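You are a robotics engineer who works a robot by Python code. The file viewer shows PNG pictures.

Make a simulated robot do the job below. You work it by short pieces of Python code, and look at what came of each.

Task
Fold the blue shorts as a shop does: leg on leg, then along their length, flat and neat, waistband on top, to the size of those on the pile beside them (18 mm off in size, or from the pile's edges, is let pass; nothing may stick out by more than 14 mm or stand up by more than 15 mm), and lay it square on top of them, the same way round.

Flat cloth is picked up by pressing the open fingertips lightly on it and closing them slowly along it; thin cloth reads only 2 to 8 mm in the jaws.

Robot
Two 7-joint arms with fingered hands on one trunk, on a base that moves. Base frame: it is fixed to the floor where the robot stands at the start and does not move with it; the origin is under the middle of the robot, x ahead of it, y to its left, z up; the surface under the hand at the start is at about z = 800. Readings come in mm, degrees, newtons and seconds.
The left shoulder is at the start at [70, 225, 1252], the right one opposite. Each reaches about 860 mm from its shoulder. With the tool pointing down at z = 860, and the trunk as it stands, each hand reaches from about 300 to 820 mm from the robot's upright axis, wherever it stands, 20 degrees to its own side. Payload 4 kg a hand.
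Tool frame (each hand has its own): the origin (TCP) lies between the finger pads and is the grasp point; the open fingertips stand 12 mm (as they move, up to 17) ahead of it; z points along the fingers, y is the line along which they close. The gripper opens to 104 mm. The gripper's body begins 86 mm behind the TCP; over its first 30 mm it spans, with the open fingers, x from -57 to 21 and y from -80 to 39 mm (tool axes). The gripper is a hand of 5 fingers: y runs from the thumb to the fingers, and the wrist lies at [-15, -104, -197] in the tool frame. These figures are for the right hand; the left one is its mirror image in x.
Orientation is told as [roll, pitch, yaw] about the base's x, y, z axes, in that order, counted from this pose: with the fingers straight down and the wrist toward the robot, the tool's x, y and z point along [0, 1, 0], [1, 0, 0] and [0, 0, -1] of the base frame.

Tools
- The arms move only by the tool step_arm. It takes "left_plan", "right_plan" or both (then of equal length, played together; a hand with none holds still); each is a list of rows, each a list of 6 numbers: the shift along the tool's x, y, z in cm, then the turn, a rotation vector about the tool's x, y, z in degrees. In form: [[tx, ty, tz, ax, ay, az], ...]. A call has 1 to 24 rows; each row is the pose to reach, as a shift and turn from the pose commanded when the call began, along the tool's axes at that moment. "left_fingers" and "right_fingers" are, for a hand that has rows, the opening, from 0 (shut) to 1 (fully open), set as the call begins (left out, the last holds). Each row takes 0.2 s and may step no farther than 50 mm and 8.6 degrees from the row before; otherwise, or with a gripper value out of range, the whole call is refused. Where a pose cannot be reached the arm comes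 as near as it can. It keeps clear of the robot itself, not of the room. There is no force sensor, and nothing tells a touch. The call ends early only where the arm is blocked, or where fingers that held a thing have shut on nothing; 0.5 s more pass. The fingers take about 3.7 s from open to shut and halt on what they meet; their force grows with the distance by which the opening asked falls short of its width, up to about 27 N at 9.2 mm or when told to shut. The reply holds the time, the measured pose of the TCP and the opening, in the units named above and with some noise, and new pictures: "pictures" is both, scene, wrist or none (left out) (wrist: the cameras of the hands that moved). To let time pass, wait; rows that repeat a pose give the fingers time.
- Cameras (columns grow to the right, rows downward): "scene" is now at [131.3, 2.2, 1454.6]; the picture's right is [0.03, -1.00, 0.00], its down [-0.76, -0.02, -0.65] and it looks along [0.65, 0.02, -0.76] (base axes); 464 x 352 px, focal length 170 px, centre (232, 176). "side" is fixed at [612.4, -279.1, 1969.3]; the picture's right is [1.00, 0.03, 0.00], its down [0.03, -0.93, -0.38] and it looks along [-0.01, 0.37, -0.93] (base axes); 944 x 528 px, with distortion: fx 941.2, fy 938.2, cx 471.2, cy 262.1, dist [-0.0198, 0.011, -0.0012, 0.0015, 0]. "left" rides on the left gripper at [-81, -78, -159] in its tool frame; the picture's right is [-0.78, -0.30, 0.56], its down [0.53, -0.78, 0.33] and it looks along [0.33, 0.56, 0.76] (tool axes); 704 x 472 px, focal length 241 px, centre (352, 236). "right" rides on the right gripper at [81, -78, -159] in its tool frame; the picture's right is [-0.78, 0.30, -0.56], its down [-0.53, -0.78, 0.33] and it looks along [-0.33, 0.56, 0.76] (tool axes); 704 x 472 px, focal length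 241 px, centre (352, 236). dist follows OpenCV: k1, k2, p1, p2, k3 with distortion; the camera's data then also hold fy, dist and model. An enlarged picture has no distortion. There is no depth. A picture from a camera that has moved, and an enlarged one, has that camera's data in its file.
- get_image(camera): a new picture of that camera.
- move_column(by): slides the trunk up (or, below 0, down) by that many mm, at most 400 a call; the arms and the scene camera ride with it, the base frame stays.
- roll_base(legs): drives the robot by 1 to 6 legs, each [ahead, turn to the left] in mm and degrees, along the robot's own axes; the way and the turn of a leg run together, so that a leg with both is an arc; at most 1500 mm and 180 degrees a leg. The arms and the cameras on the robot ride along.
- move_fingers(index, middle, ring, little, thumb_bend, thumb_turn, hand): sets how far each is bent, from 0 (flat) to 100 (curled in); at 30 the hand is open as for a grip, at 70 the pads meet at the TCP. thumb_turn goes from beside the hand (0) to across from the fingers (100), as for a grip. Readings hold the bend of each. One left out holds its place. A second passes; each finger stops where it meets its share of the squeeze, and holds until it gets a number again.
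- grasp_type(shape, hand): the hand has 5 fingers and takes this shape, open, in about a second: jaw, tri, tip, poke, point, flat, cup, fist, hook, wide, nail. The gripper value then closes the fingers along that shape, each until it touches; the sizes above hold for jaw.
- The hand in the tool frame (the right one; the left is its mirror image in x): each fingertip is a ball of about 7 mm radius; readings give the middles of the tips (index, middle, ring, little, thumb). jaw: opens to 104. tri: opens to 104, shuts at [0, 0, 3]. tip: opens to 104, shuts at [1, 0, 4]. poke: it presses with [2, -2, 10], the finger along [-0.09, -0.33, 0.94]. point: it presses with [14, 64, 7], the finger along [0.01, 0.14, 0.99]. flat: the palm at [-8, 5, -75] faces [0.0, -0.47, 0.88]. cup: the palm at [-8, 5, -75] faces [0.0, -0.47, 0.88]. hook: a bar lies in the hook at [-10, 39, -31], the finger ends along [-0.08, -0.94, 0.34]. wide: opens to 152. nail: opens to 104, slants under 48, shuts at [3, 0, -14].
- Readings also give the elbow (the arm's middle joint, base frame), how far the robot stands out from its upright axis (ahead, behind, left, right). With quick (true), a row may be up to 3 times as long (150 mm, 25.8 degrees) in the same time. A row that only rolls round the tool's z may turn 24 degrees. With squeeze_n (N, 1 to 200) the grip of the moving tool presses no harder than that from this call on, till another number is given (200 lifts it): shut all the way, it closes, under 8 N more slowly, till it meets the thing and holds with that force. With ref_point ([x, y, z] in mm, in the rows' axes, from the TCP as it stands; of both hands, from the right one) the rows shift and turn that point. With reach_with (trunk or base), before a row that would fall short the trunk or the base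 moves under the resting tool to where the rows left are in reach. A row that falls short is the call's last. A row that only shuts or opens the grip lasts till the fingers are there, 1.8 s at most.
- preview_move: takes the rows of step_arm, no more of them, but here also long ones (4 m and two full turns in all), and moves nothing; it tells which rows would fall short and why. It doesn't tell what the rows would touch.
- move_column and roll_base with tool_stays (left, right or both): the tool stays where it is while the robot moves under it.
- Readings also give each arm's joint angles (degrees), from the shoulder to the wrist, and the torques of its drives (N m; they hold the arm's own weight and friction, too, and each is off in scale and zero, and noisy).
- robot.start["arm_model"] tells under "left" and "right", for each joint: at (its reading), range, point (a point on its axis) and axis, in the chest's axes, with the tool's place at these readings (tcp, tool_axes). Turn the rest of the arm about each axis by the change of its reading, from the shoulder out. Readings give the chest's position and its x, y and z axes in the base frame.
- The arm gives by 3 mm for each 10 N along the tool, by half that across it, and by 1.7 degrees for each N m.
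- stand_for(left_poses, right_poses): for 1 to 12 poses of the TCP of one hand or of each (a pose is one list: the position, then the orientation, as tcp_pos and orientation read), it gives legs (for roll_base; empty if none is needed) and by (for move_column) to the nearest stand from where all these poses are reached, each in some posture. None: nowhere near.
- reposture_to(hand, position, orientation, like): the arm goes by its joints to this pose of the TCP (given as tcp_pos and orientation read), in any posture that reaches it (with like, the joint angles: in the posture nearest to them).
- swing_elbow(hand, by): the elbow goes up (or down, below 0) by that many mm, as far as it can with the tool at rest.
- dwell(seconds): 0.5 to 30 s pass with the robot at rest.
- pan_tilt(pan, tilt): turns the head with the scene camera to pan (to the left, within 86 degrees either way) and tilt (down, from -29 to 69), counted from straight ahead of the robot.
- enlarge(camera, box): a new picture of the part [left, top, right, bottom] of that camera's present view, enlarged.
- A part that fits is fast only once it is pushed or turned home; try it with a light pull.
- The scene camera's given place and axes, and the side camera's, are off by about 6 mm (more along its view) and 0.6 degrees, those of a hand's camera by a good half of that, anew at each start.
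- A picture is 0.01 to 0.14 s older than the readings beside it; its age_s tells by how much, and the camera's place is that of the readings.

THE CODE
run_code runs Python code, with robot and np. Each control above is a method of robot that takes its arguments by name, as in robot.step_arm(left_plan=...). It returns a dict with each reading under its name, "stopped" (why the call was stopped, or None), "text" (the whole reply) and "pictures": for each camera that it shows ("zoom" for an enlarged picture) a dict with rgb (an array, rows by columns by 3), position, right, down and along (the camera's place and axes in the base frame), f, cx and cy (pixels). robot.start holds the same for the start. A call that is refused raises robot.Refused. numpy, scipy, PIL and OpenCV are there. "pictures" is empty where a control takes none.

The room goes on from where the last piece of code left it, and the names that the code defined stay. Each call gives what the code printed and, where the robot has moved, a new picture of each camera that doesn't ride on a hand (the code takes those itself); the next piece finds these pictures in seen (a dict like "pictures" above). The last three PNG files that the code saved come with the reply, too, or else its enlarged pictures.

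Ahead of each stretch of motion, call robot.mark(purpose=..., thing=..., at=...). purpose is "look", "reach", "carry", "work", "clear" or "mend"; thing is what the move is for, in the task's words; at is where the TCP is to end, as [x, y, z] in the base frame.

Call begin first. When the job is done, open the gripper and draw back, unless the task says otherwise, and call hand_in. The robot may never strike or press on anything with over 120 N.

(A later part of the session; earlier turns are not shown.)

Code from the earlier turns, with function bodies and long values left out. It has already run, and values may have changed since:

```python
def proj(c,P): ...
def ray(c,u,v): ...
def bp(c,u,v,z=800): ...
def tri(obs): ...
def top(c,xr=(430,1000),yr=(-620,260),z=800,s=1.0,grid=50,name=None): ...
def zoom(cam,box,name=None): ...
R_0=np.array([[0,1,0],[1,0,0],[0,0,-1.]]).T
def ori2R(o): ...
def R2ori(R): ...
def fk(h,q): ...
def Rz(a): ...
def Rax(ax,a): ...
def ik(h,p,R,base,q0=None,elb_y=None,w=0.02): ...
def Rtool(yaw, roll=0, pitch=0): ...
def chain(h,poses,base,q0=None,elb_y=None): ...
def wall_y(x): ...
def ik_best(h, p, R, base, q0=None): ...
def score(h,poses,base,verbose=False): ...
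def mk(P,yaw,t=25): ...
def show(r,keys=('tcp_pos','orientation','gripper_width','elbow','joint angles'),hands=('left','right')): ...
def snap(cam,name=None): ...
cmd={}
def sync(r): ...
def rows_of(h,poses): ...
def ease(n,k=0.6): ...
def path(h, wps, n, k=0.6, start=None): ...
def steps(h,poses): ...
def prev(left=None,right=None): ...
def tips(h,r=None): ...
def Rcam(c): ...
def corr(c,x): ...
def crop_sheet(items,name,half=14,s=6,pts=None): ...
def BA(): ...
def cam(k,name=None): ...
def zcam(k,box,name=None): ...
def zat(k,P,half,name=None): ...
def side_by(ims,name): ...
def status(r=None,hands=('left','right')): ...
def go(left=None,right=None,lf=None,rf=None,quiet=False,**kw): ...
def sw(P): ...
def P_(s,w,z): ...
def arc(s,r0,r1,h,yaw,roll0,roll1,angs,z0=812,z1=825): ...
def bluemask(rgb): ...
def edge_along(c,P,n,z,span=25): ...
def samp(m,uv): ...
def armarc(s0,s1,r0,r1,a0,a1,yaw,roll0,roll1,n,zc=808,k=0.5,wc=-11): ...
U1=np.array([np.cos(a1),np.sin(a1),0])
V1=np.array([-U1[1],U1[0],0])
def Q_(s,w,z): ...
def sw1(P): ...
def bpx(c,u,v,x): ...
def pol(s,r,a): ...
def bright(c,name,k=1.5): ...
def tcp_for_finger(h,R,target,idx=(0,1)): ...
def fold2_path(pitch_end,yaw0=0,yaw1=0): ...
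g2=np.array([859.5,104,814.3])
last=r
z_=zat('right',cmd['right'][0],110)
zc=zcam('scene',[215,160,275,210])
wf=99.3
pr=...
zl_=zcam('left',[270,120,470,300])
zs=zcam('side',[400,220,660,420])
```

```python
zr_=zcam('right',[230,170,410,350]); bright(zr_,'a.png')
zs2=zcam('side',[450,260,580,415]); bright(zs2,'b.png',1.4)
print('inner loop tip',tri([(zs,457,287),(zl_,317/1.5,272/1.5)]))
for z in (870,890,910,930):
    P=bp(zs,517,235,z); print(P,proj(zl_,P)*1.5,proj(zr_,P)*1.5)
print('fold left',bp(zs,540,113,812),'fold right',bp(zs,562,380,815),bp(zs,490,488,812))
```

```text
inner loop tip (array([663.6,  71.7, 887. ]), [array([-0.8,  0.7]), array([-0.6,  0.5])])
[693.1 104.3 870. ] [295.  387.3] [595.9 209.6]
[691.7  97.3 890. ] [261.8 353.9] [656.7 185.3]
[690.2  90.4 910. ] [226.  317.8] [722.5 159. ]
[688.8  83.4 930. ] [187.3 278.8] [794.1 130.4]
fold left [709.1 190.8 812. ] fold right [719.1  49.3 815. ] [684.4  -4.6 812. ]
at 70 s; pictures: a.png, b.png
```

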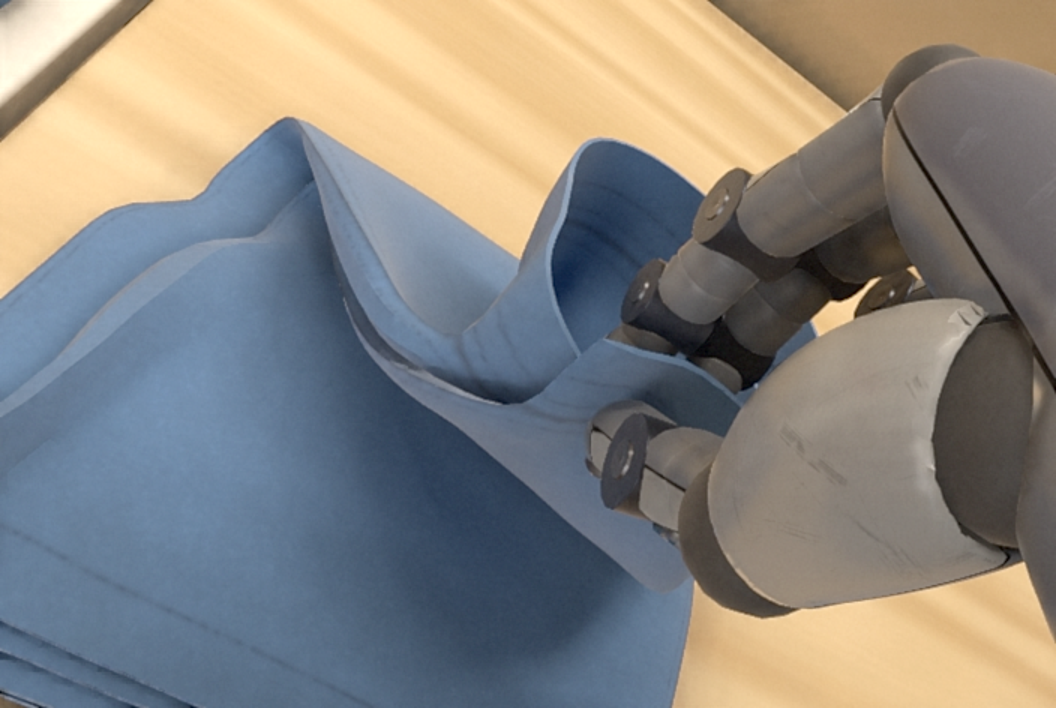

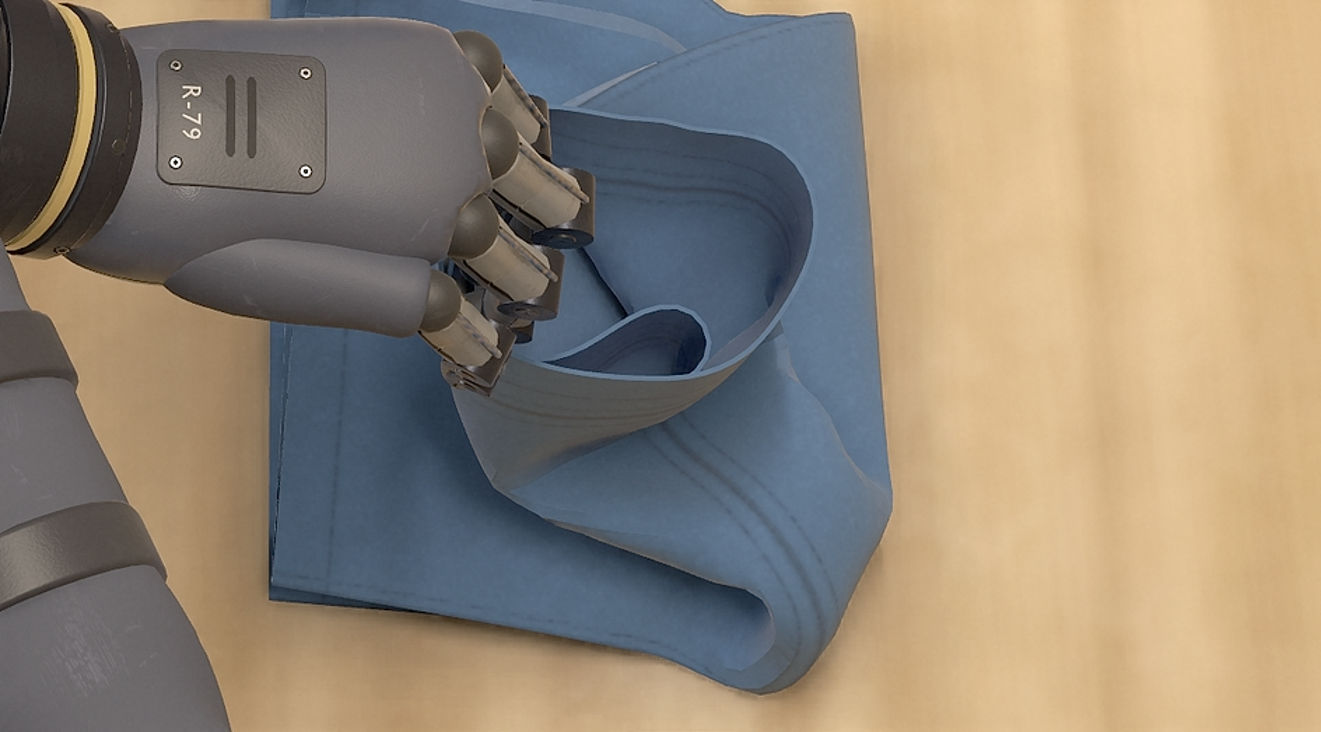

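```python
robot.mark(purpose='mend',thing='blue shorts',at=Q_(140,wf,885).tolist())
pr=path('right',[(Q_(-40,wf,950),Rtool(-1.6,0,-12)),(Q_(15,wf,970),Rtool(-1.6,0,-6)),(Q_(75,wf,952),Rtool(-1.6,0,0)),(Q_(112,wf,922),Rtool(-1.6,0,4))],18,k=0.7)
r=go(right=pr); print(last['right_fingertips'])
Rr=cam('right','a.png'); zl_=zcam('left',[200,120,450,320]); bright(zl_,'b.png')
zc=zcam('scene',[190,160,290,255]); bright(zc,'c.png',2)
```

```text
right tcp [789.5, 101.8, 923.3] err [0.8 0.1 1.3] [ 0.1 -0.5  0.2] w 4.3 elbow [608.0, -215.0, 1117.0] q [63.4, 15.8, -77.3, 87.8, 32.0, -84.2, 74.8]
[[5.9, 10.7, 4.3], [-10.5, 7.7, 2.8], [-26.6, 4.0, 0.0], [-41.5, 5.0, -11.9], [0.8, -3.4, 0.4]]
at 74 s; pictures: scene, side, a.png, b.png, c.png
```

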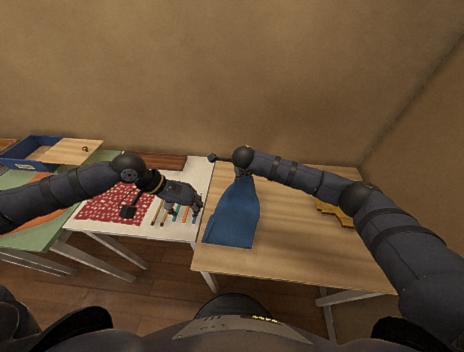

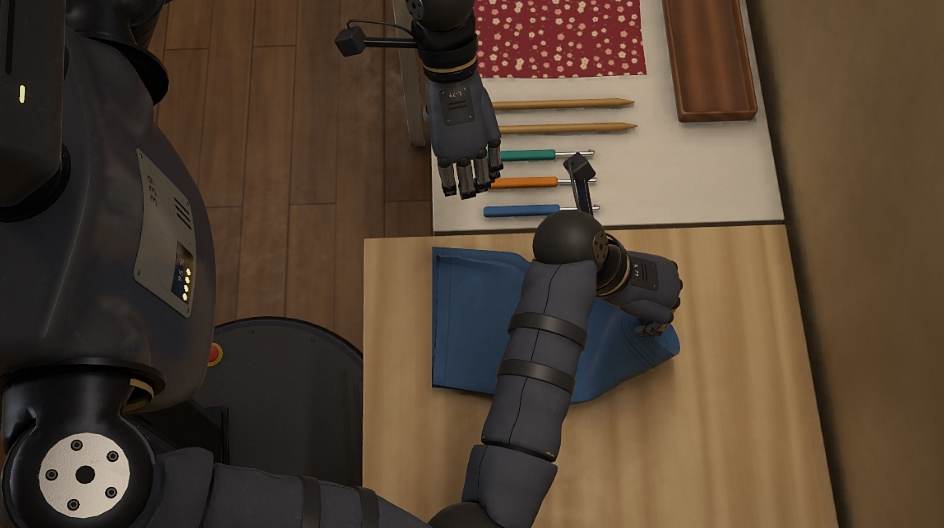

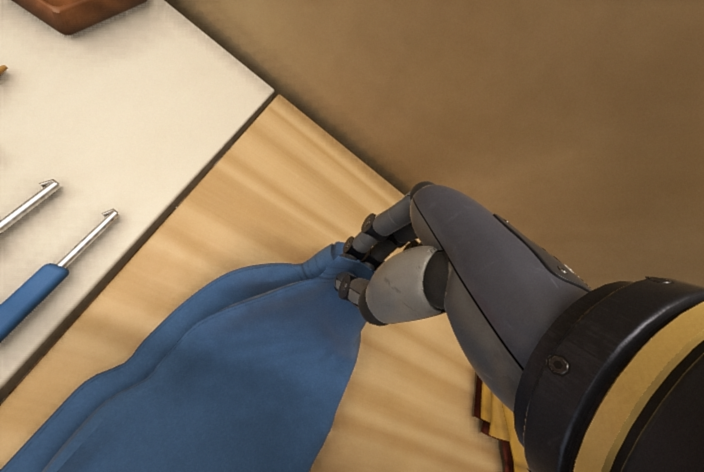

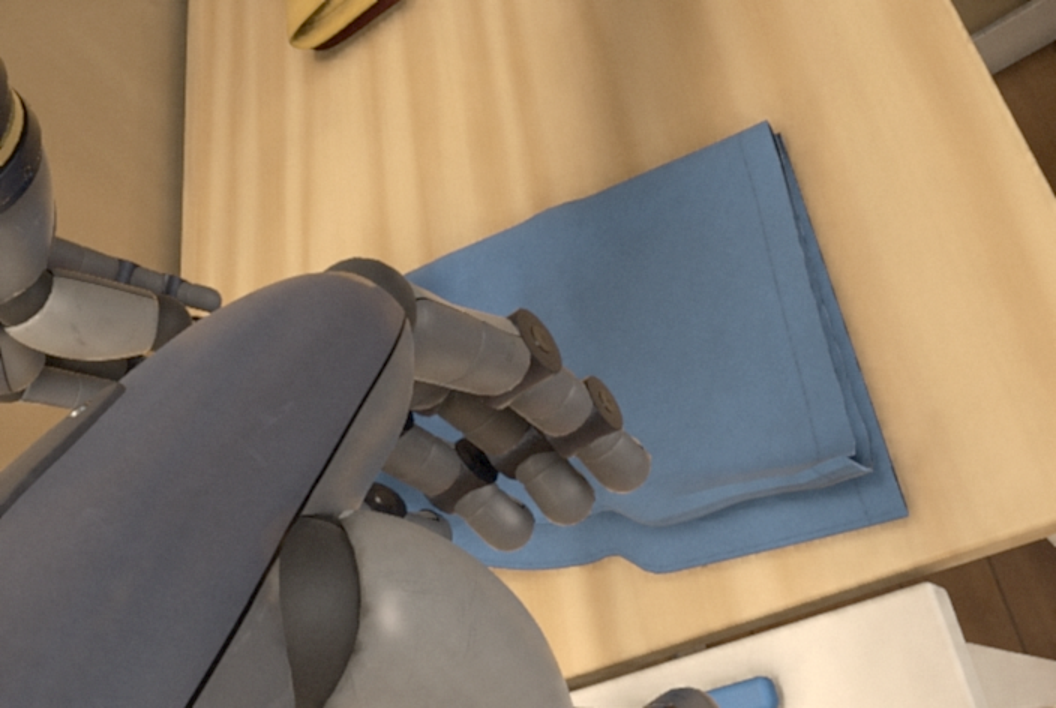

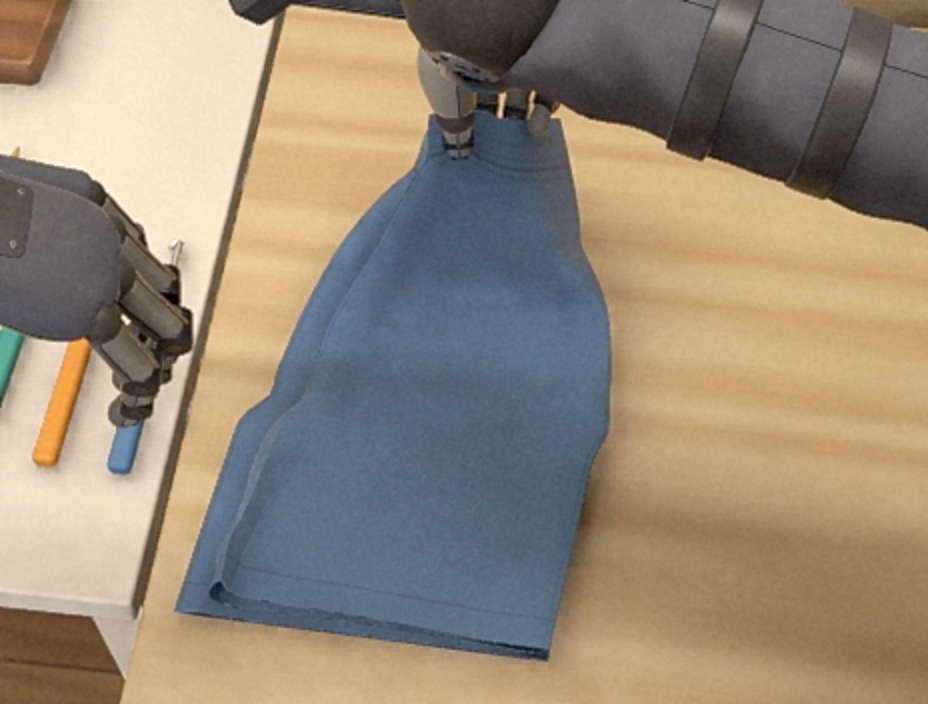

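```python
zs=zcam('side',[560,240,720,420]); bright(zs,'c.png',1)
robot.mark(purpose='mend',thing='blue shorts',at=[812,300,800])
r=robot.grasp_type(shape='flat',hand='left'); last=r
print(r['left_fingertips'],r['left_bend'],r['left_gripper_width'])
Rf=Rtool(-90,-15)
T0=tcp_for_finger('left',Rf,[815,215,842],idx=(1,))
print(T0,(np.array(r['left_fingertips'])@Rf.T+T0).round())
pl=path('left',[(T0+[-110,0,110],Rtool(-85,-5)),(T0,Rf)],14,k=0.8)
prev(pl)
T1=tcp_for_finger('left',Rf,[815,55,835],idx=(1,))
print(robot.preview_move(left_plan=rows_of('left',[pl[6],pl[-1],(T1,Rf),(T1,Rf),(T1,Rf)]),right_plan=rows_of('right',[cmd['right']]*3+[(np.array([835,103,875.]),Rtool(-1,0,5)),(np.array([860,45,835.]),Rtool(-1,0,5))]))['text'])
```

```text
[[-12.7, 94.7, -23.2], [10.4, 104.6, -17.1], [31.9, 94.8, -21.5], [54.2, 70.8, -30.9], [-45.2, 52.8, -45.1]] [1.0, 2.0, 3.0, 9.0, 34.0, 19.0] 96.1
[798.2 310.7 798.4] [[791. 225. 845.]
 [815. 215. 842.]
 [836. 227. 844.]
 [856. 254. 847.]
 [756. 268. 856.]]
L steps (np.float64(29.7), np.float64(2.4))
left hand would fall short: row 13, 14 (row 13: the arm is stretched; short by 12.0 mm and 1.0 degrees; the last pose is in reach with the trunk moved by -50.0 mm; with reach_with the robot looks for a place from which the rows are in reach)
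left fingertips at the last pose, as now bent (base frame): [[792.0, 224.0, 847.0], [816.0, 215.0, 843.0], [836.0, 226.0, 845.0], [856.0, 254.0, 848.0], [755.0, 268.0, 857.0]]
left hand would fall short: row 2, 3 (row 2: the arm is stretched; short by 19.0 mm and 1.0 degrees; another posture of the arm reaches the last pose; with reach_with the robot looks for a place from which the rows are in reach)
left fingertips at the last pose, as now bent (base frame): [[792.0, 64.0, 839.0], [816.0, 55.0, 836.0], [836.0, 67.0, 838.0], [856.0, 94.0, 841.0], [755.0, 108.0, 850.0]]
right fingertips at the last pose, as now bent (base frame): [[870.0, 52.0, 831.0], [868.0, 35.0, 833.0], [866.0, 19.0, 836.0], [869.0, 4.0, 848.0], [857.0, 46.0, 836.0]]
at 75 s; pictures: scene, side, c.png
```

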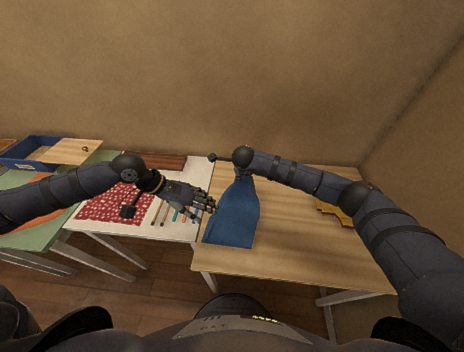

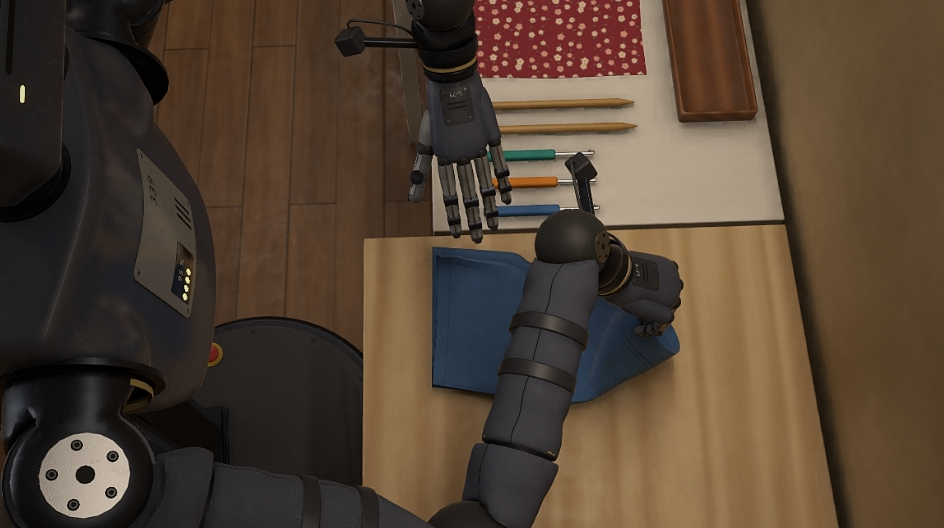

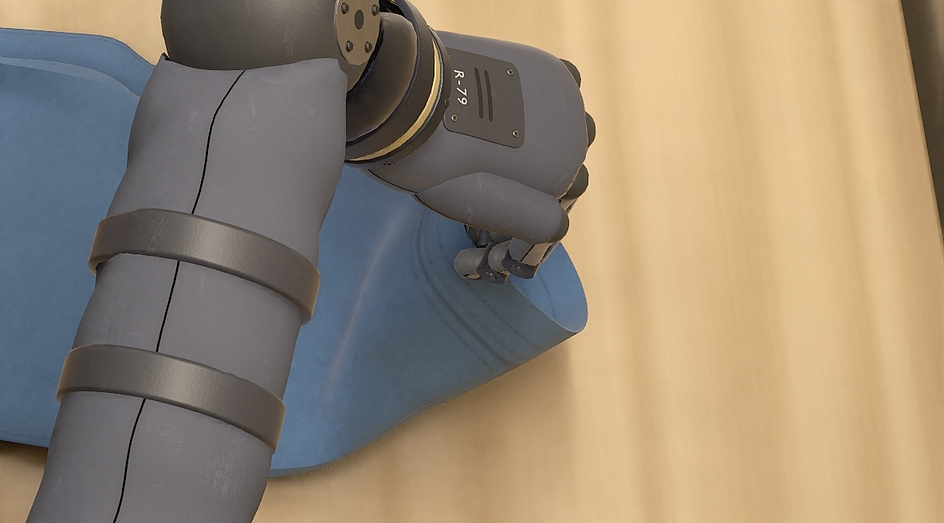

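```python
def twohand(pe,rl=-42,rr=8):
    S_=[(155,862,15),(120,903,8),(75,938,2),(20,952,pe*.4),(-35,940,pe*.7),(-78,903,pe*.9),(-137,840,pe),(-185,852,pe*.5)]
    L=[(Q_(s,108,z),Rax(V1,p)@Rax(U1,rl)@Rz(2.2)@R_0) for s,z,p in S_]
    R=[(Q_(s,28,z),Rax(V1,p)@Rax(U1,rr)@Rz(2.2)@R_0) for s,z,p in S_]
    return L,R
for pe,rl,rr in [(-15,-42,8),(-15,-35,10),(-15,-30,15),(-15,-42,0),(-5,-42,8)]:
    L,R=twohand(pe,rl,rr)
    L=[(np.array([800,230,930.]),L[0][1])]+L; R=[R[0]]+R
    t=robot.preview_move(left_plan=rows_of('left',L),right_plan=rows_of('right',R))['text']
    print(pe,rl,rr,[x for x in t.split('\n') if 'fingertips' not in x])
```

```text
-15 -42 8 ['every row is in reach']
-15 -35 10 ['every row is in reach']
-15 -30 15 ['every row is in reach']
-15 -42 0 ['every row is in reach']
-5 -42 8 ['every row is in reach']
at 75 s; pictures: scene, side
```

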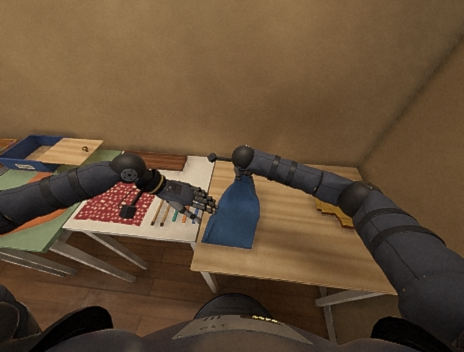

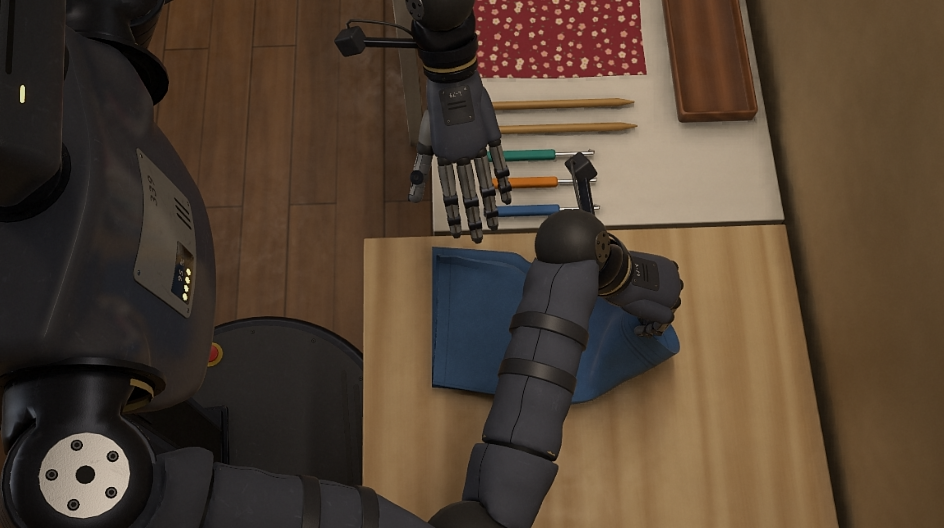

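```python
for pe,rl,rr in [(-15,0,0),(-15,-15,0),(-15,-25,0),(-15,-25,8)]:
    L,R=twohand(pe,rl,rr)
    L=[(np.array([800,230,930.]),L[0][1])]+L; R=[R[0]]+R
    t=robot.preview_move(left_plan=rows_of('left',L),right_plan=rows_of('right',R))['text']
    print(pe,rl,rr,[x for x in t.split('\n') if 'fingertips' not in x])
robot.mark(purpose='mend',thing='blue shorts',at=Q_(165,wf,822).tolist())
pr=path('right',[(Q_(138,wf,888),Rtool(-1.6,0,6)),(Q_(157,wf+1,850),Rtool(-1.6,0,7)),(Q_(165,wf+1,821),Rtool(-1.6,0,8))],12,k=0.8)
r=go(right=pr)
zs=zcam('side',[560,240,720,420]); bright(zs,'c.png',1)
zc=zcam('scene',[190,160,290,255]); bright(zc,'b.png',2)
```

```text
-15 0 0 ['every row is in reach']
-15 -15 0 ['every row is in reach']
-15 -25 0 ['every row is in reach']
-15 -25 8 ['every row is in reach']
right tcp [843.0, 105.1, 822.9] err [1.3 0.3 1.9] [ 0.3 -0.2  0.3] w 4.7 elbow [597.0, -166.0, 1093.0] q [59.6, 7.2, -78.4, 58.9, 33.9, -65.9, 64.7]
at 78 s; pictures: scene, side, c.png, b.png
```

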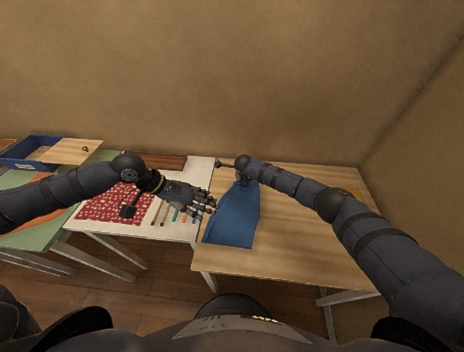

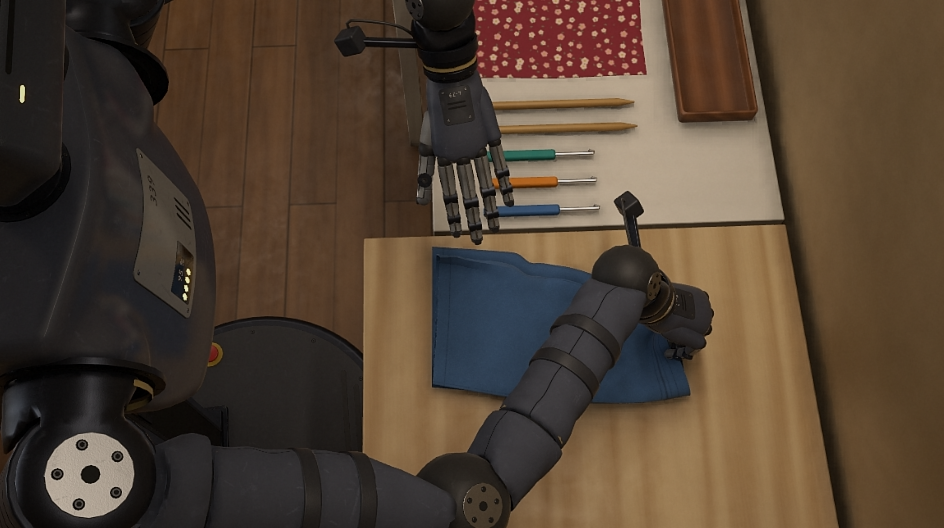

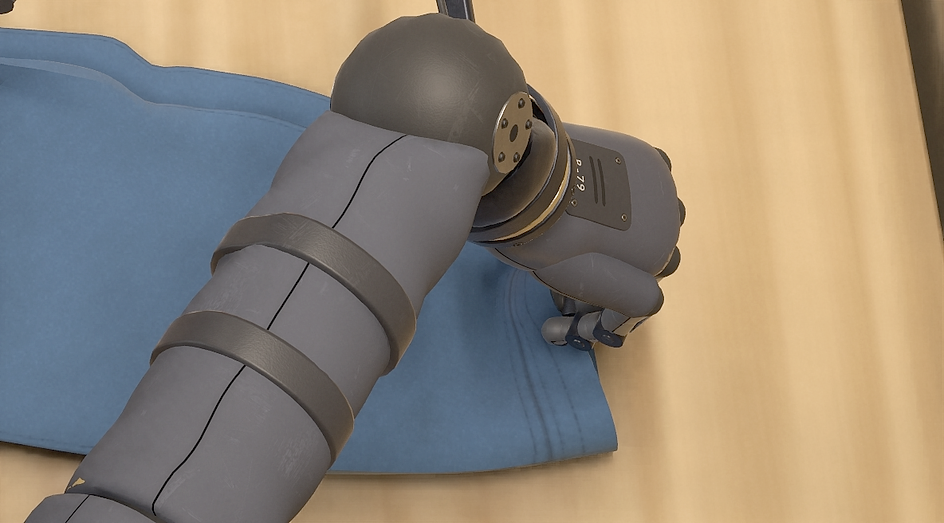

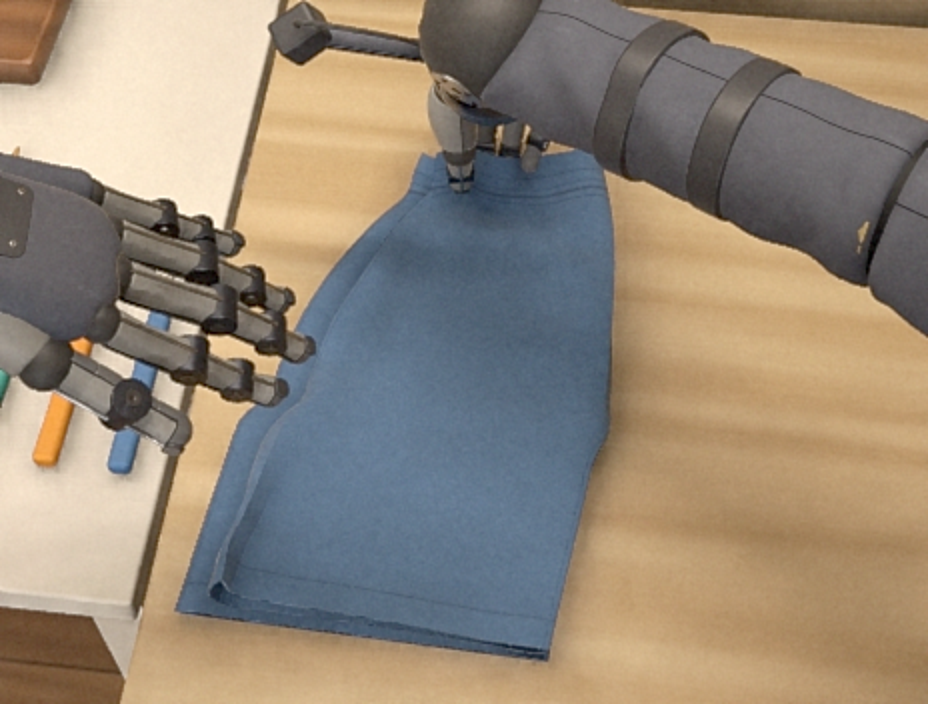

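```python
print(bp(zs,617,450,812))
robot.mark(purpose='mend',thing='blue shorts',at=[862,38,835])
pr=path('right',[([862,104,823],Rtool(-1.6,0,6)),([868,98,836],Rtool(-1.6,0,5)),([863,40,838],Rtool(-1.6,0,5))],14,k=0.8)
r=go(right=pr,rf=0.47)
r=robot.grasp_type(shape='jaw',hand='left'); last=r
Rr=cam('right','a.png'); z_=zat('right',[860,60,810],110); bright(z_,'b.png')
top(Rr,xr=(780,920),yr=(-30,170),z=812,s=4,grid=20,name='c.png')
```

```text
[877.3  16.1 812. ]
right tcp [863.8, 40.5, 839.1] err [0.8 0.5 1.1] [ 0.2 -0.4  0.3] w 48.0 elbow [599.0, -227.0, 1100.0] q [60.1, 17.8, -78.2, 68.3, 33.7, -64.7, 64.2]
at 82 s; pictures: scene, side, a.png, b.png, c.png
```

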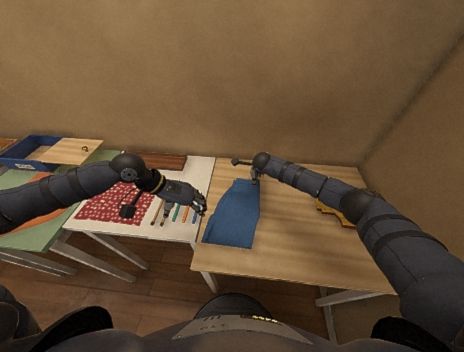

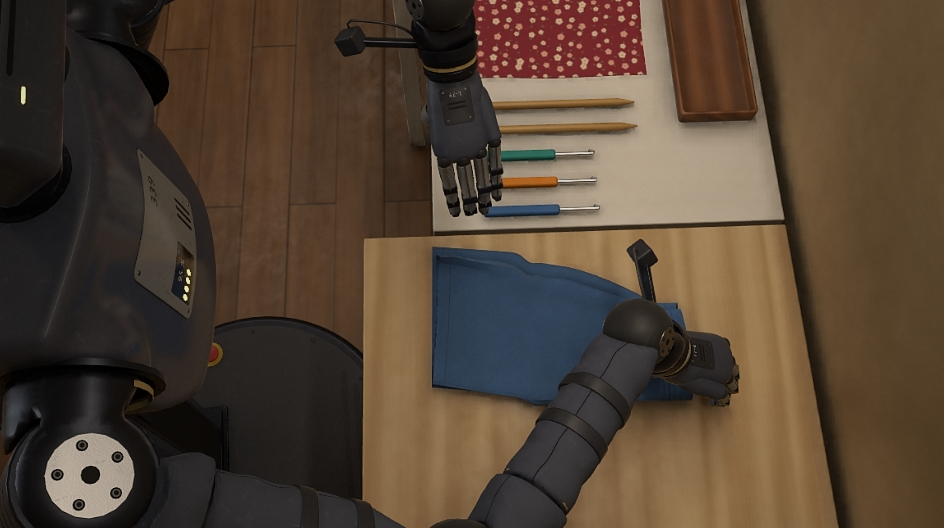

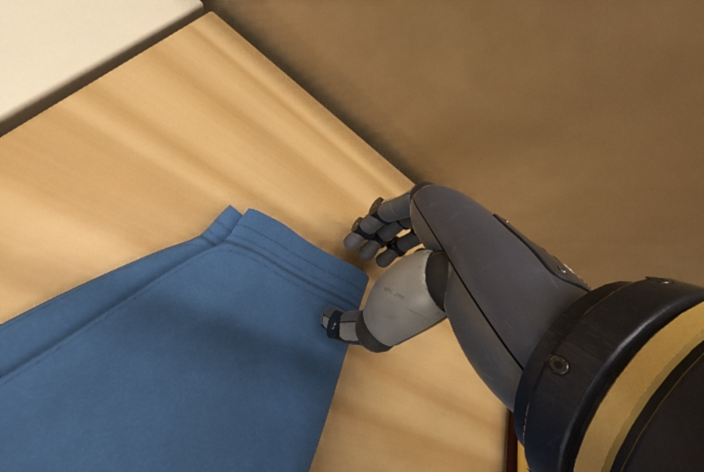

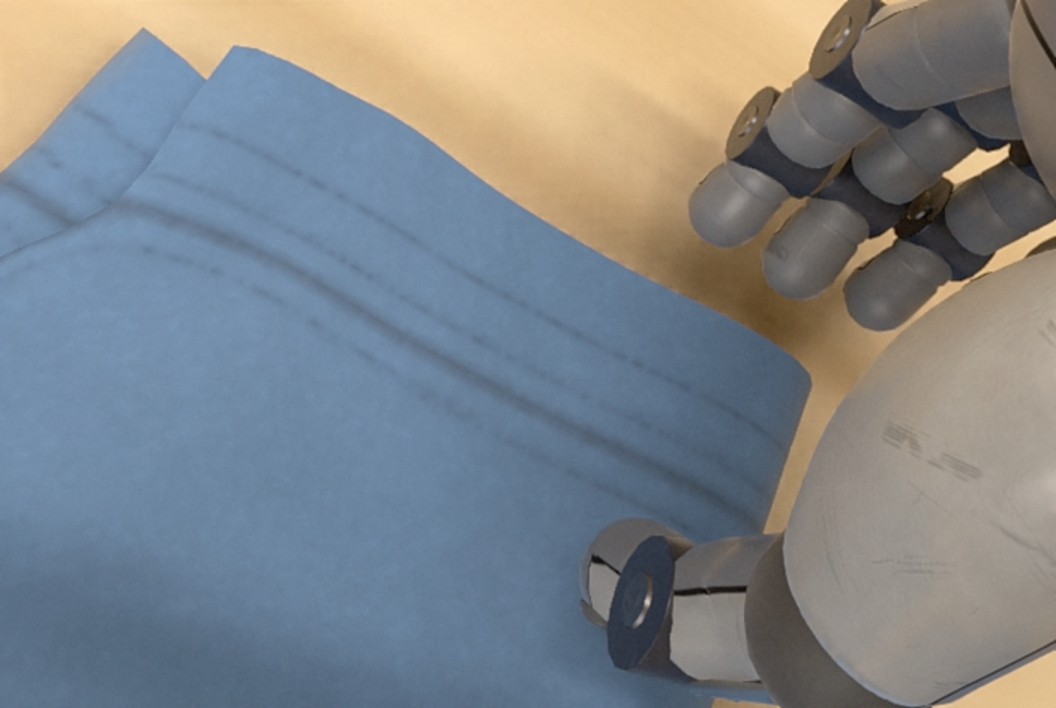

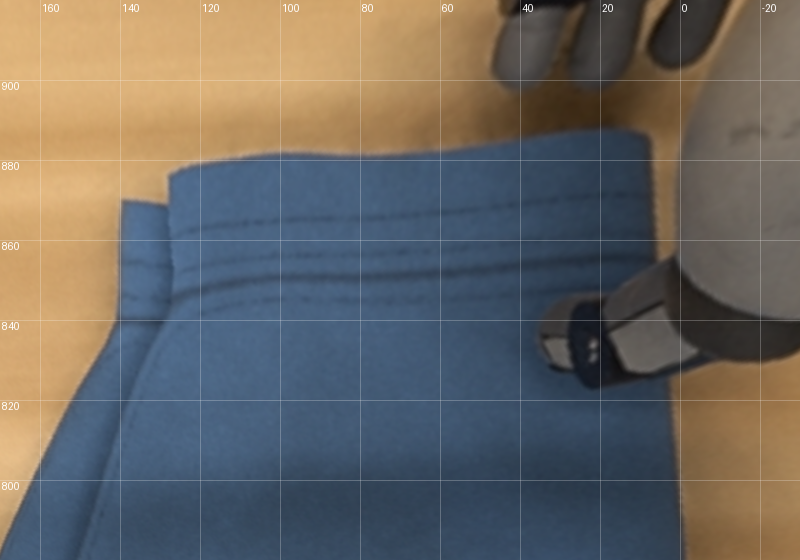

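```python
g3=np.array([863,38.5,813.2])
robot.mark(purpose='reach',thing='blue shorts',at=g3.tolist())
r=go(right=path('right',[(g3,Rtool(-1.6,2,4.6))],4,k=1)); status(hands=['right'])
pr=path('right',[(g3+[-12,-0.5,-0.4],Rtool(-1.6,2,7)),(g3+[-20,-0.8,-0.8],Rtool(-1.6,2,9))],8,k=0)
r=go(right=pr+[pr[-1]],rf=0,squeeze_n=12); status(hands=['right']); print(last['right_fingertips'])
z_=zat('right',cmd['right'][0],90); bright(z_,'b.png')
zs=zcam('side',[620,290,760,430]); bright(zs,'c.png',1)
```

```text
right tcp [864.3, 39.3, 815.8] err [1.3 0.8 2.6] [ 0.1 -0.1  0. ] w 48.0 elbow [592.0, -227.0, 1088.0] q [57.7, 17.6, -77.8, 65.7, 32.6, -60.2, 64.5]
right tips [[895.5, 46.3, 810.2], [895.6, 29.3, 808.9], [897.2, 13.8, 812.3], [900.1, -1.9, 823.5], [832.7, 37.6, 815.5]] bend [51.0, 52.0, 51.0, 51.0, 51.0, 100.0] tq [14.46, -2.13, 2.48, 2.66, -0.39, 0.31, 0.05]
right tcp [844.5, 38.9, 815.7] err [1.5 1.2 3.3] [ 0.3 -0.3 -0. ] w 0.0 elbow [591.0, -231.0, 1088.0] q [57.4, 18.3, -77.0, 67.9, 36.3, -63.6, 62.9]
right tips [[848.2, 45.7, 810.1], [848.0, 28.1, 809.5], [845.3, 11.3, 813.9], [849.6, -4.1, 825.5], [827.7, 37.8, 812.8]] bend [67.0, 70.0, 71.0, 72.0, 70.0, 100.0] tq [12.68, -2.3, 1.44, 1.79, -0.04, -0.29, -0.03]
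[[6.4, 4.8, 5.2], [-11.1, 3.9, 5.3], [-27.7, -0.1, 0.8], [-42.8, 1.7, -11.8], [-0.6, -16.2, 5.4]]
at 86 s; pictures: scene, side, b.png, c.png
```

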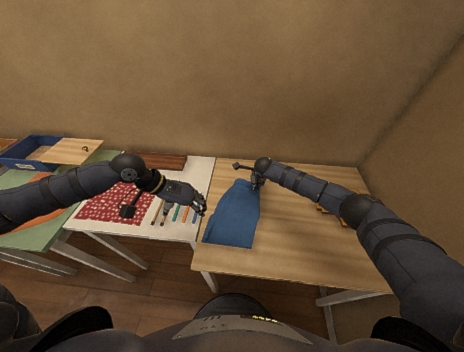

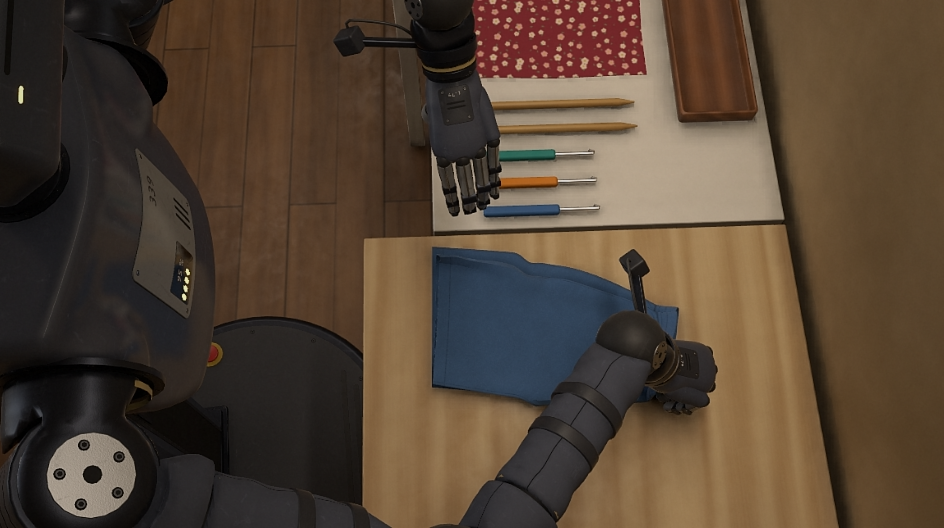

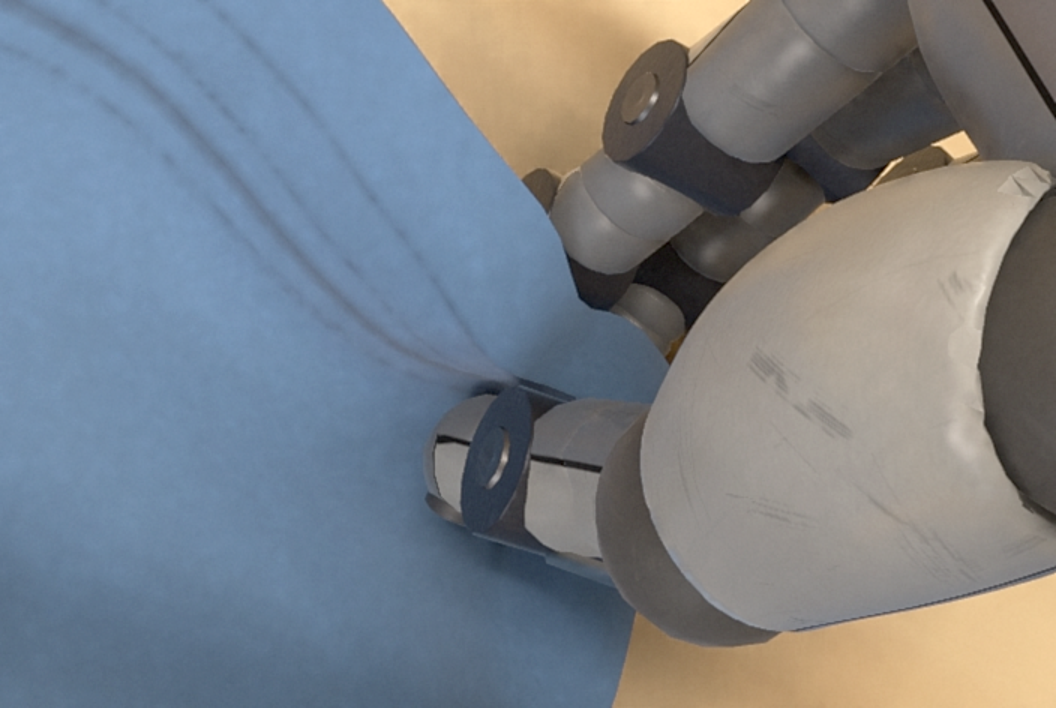

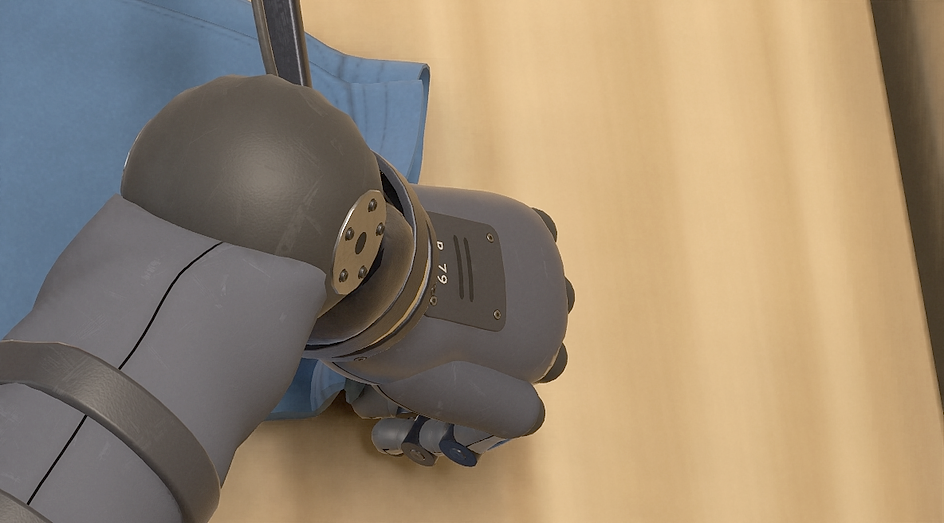

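```python
def spheres(h,p,R,op=0):
    g=8+op/2
    S_=[(6,g,4,8),(-11,g,4,8),(-27,g,0,8),(-42,g+2,-12,8),(0,-g,3,10),(0,-g-15,-20,12),(5,-50,-60,20),(5,-50,-90,24),
        (8,g+18,-18,11),(8,g+25,-40,12),(8,35,-70,14),(-12,35,-70,16),(-42,30,-70,16),(-44,g+18,-35,12),(0,0,-95,26),(-32,0,-95,26),(-15,-35,-120,40),(-15,-70,-155,40),(-15,-104,-197,44),
        (85,-84,-168,27),(55,-82,-167,10),(30,-80,-166,10)]
    A=np.array(S_,float)
    if h=='left': A[:,0]*=-1
    return A[:,:3]@R.T+p, A[:,3]
def gap(L,R,opl=0,opr=0):
    a,ra=spheres('left',*L,opl); b,rb=spheres('right',*R,opr)
    D=np.linalg.norm(a[:,None]-b[None],axis=-1)-ra[:,None]-rb[None]
    i,j=np.unravel_index(D.argmin(),D.shape); return round(D.min()),int(i),int(j)
def R1(roll,pitch,yaw=0): return Rax(V1,pitch)@Rax(U1,roll)@Rz(2.2+yaw)@R_0
for rl,rr in [(-42,8),(-38,12),(-35,15),(-30,20),(-45,5)]:
    print(rl,rr,gap((Q_(155,110,860),R1(rl,10)),(Q_(150,33,865),R1(rr,8)),50,0),gap((Q_(165,110,850),R1(rl,25)),(Q_(150,33,865),R1(rr,8)),50,0))
print(sw1(cmd['right'][0]))
pr=path('right',[(Q_(148,34,866),R1(12,6))],16,k=1)
pl=path('left',[(Q_(50,260,960),R1(-20,5,-40)),(Q_(160,205,900),R1(-38,15))],16,k=0.7)
print([gap(a,b,60)[0] for a,b in zip(pl,pr)])
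robot.mark(purpose='work',thing='blue shorts',at=pr[-1][0].tolist())
r=go(pl,pr,lf=0.5); print(last['right_fingertips'])
Rr=cam('right','a.png'); Ll=cam('left','b.png')
zs=zcam('side',[600,260,760,420]); bright(zs,'c.png',1)
```

```text
-42 8 (13, 19, 19) (45, 19, 19)
-38 12 (12, 19, 19) (45, 19, 19)
-35 15 (12, 19, 19) (46, 19, 19)
-30 20 (12, 19, 19) (46, 19, 19)
-45 5 (13, 19, 19) (44, 19, 19)
[163.8  33.2 812.4]
[135, 126, 115, 107, 98, 87, 86, 96, 110, 126, 143, 141, 130, 123, 119, 117]
left tcp [833.3, 208.4, 901.5] err [ 0.7 -0.8  1.5] [ 0.1  0.1 -0. ] w 51.5 elbow [480.0, 451.0, 1124.0] q [61.9, 31.4, -73.6, 66.4, 88.1, -45.4, 34.9]
right tcp [828.1, 38.2, 867.0] err [0.9 0.4 1. ] [0.1 0.  0.3] w 0.0 elbow [581.0, -282.9, 1094.0] q [56.3, 27.5, -73.1, 83.9, 37.2, -62.6, 69.5]
[[5.9, 0.8, 4.0], [-11.8, 2.7, 3.6], [-26.9, 0.1, -0.3], [-42.8, 0.9, -12.3], [-1.7, -15.5, 4.8]]
at 90 s; pictures: scene, side, a.png, b.png, c.png
```

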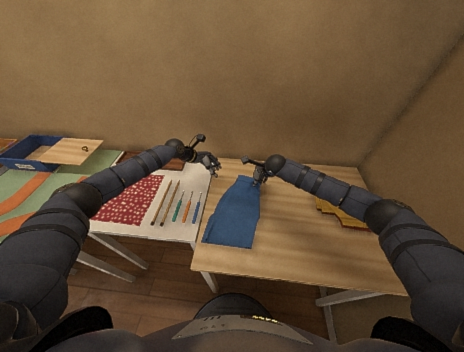

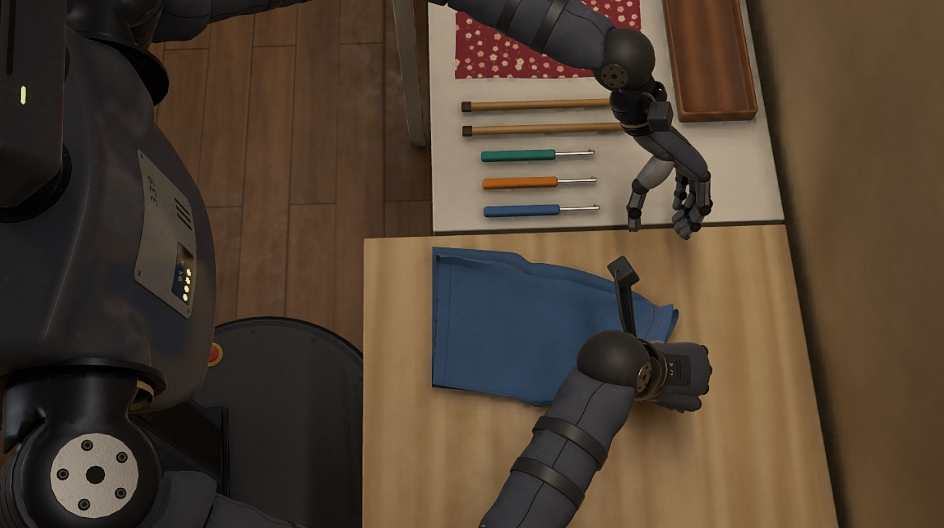

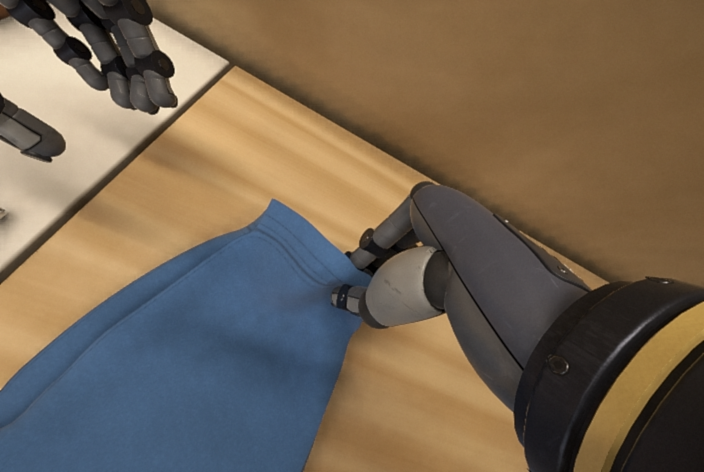

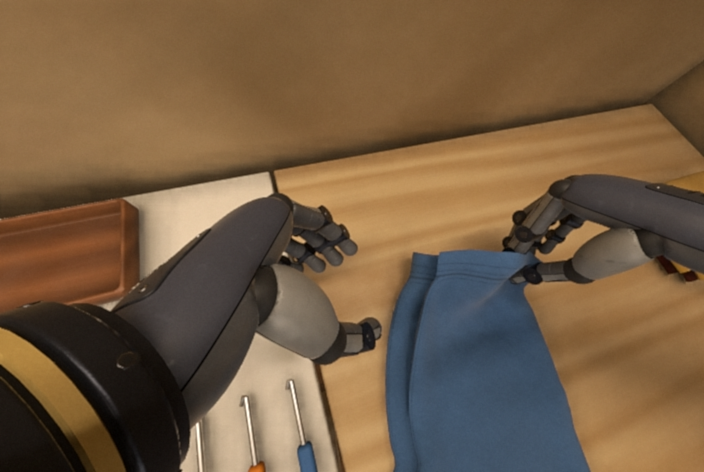

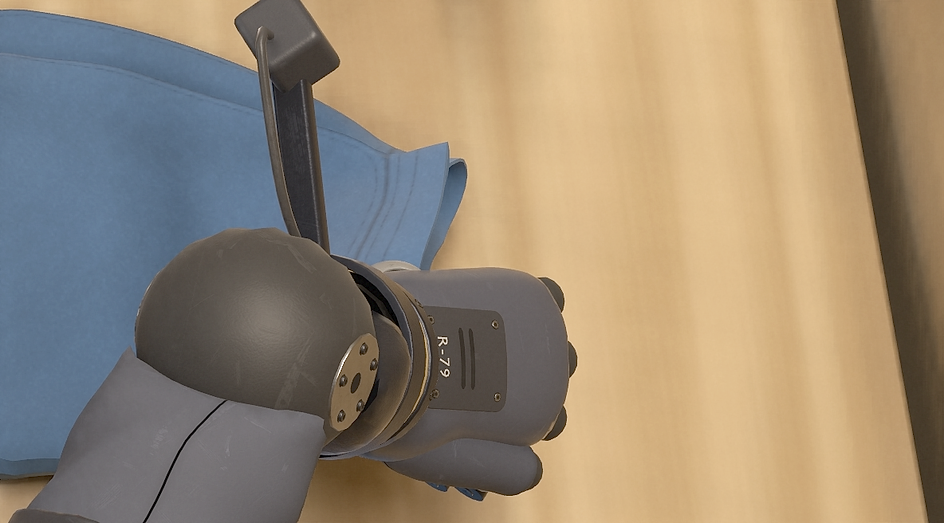

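```python
zl_=zcam('left',[390,225,570,325]); bright(zl_,'a.png')
zc=zcam('scene',[222,160,277,205]); bright(zc,'b.png',2)
print('top corner',tri([(zs,447,143),(Ll,439,252),(Rr,272,198)]))
print('low corner',tri([(zs,462,159),(Ll,414,253)]))
print('top notch',tri([(zs,388,152),(Ll,435,277),(Rr,250,227)]))
```

```text
top corner (array([848.6, 115.2, 877. ]), [array([ 4.3, -1.4]), array([0.5, 0.4]), array([-0.5,  1.5])])
low corner (array([861.6, 122.3, 837.6]), [array([1.7, 0.1]), array([0.2, 0.5])])
top notch (array([828.9, 118.7, 857.8]), [array([ 1.7, -3.8]), array([-0.1,  0.3]), array([1.8, 1.7])])
at 90 s; pictures: a.png, b.png
```

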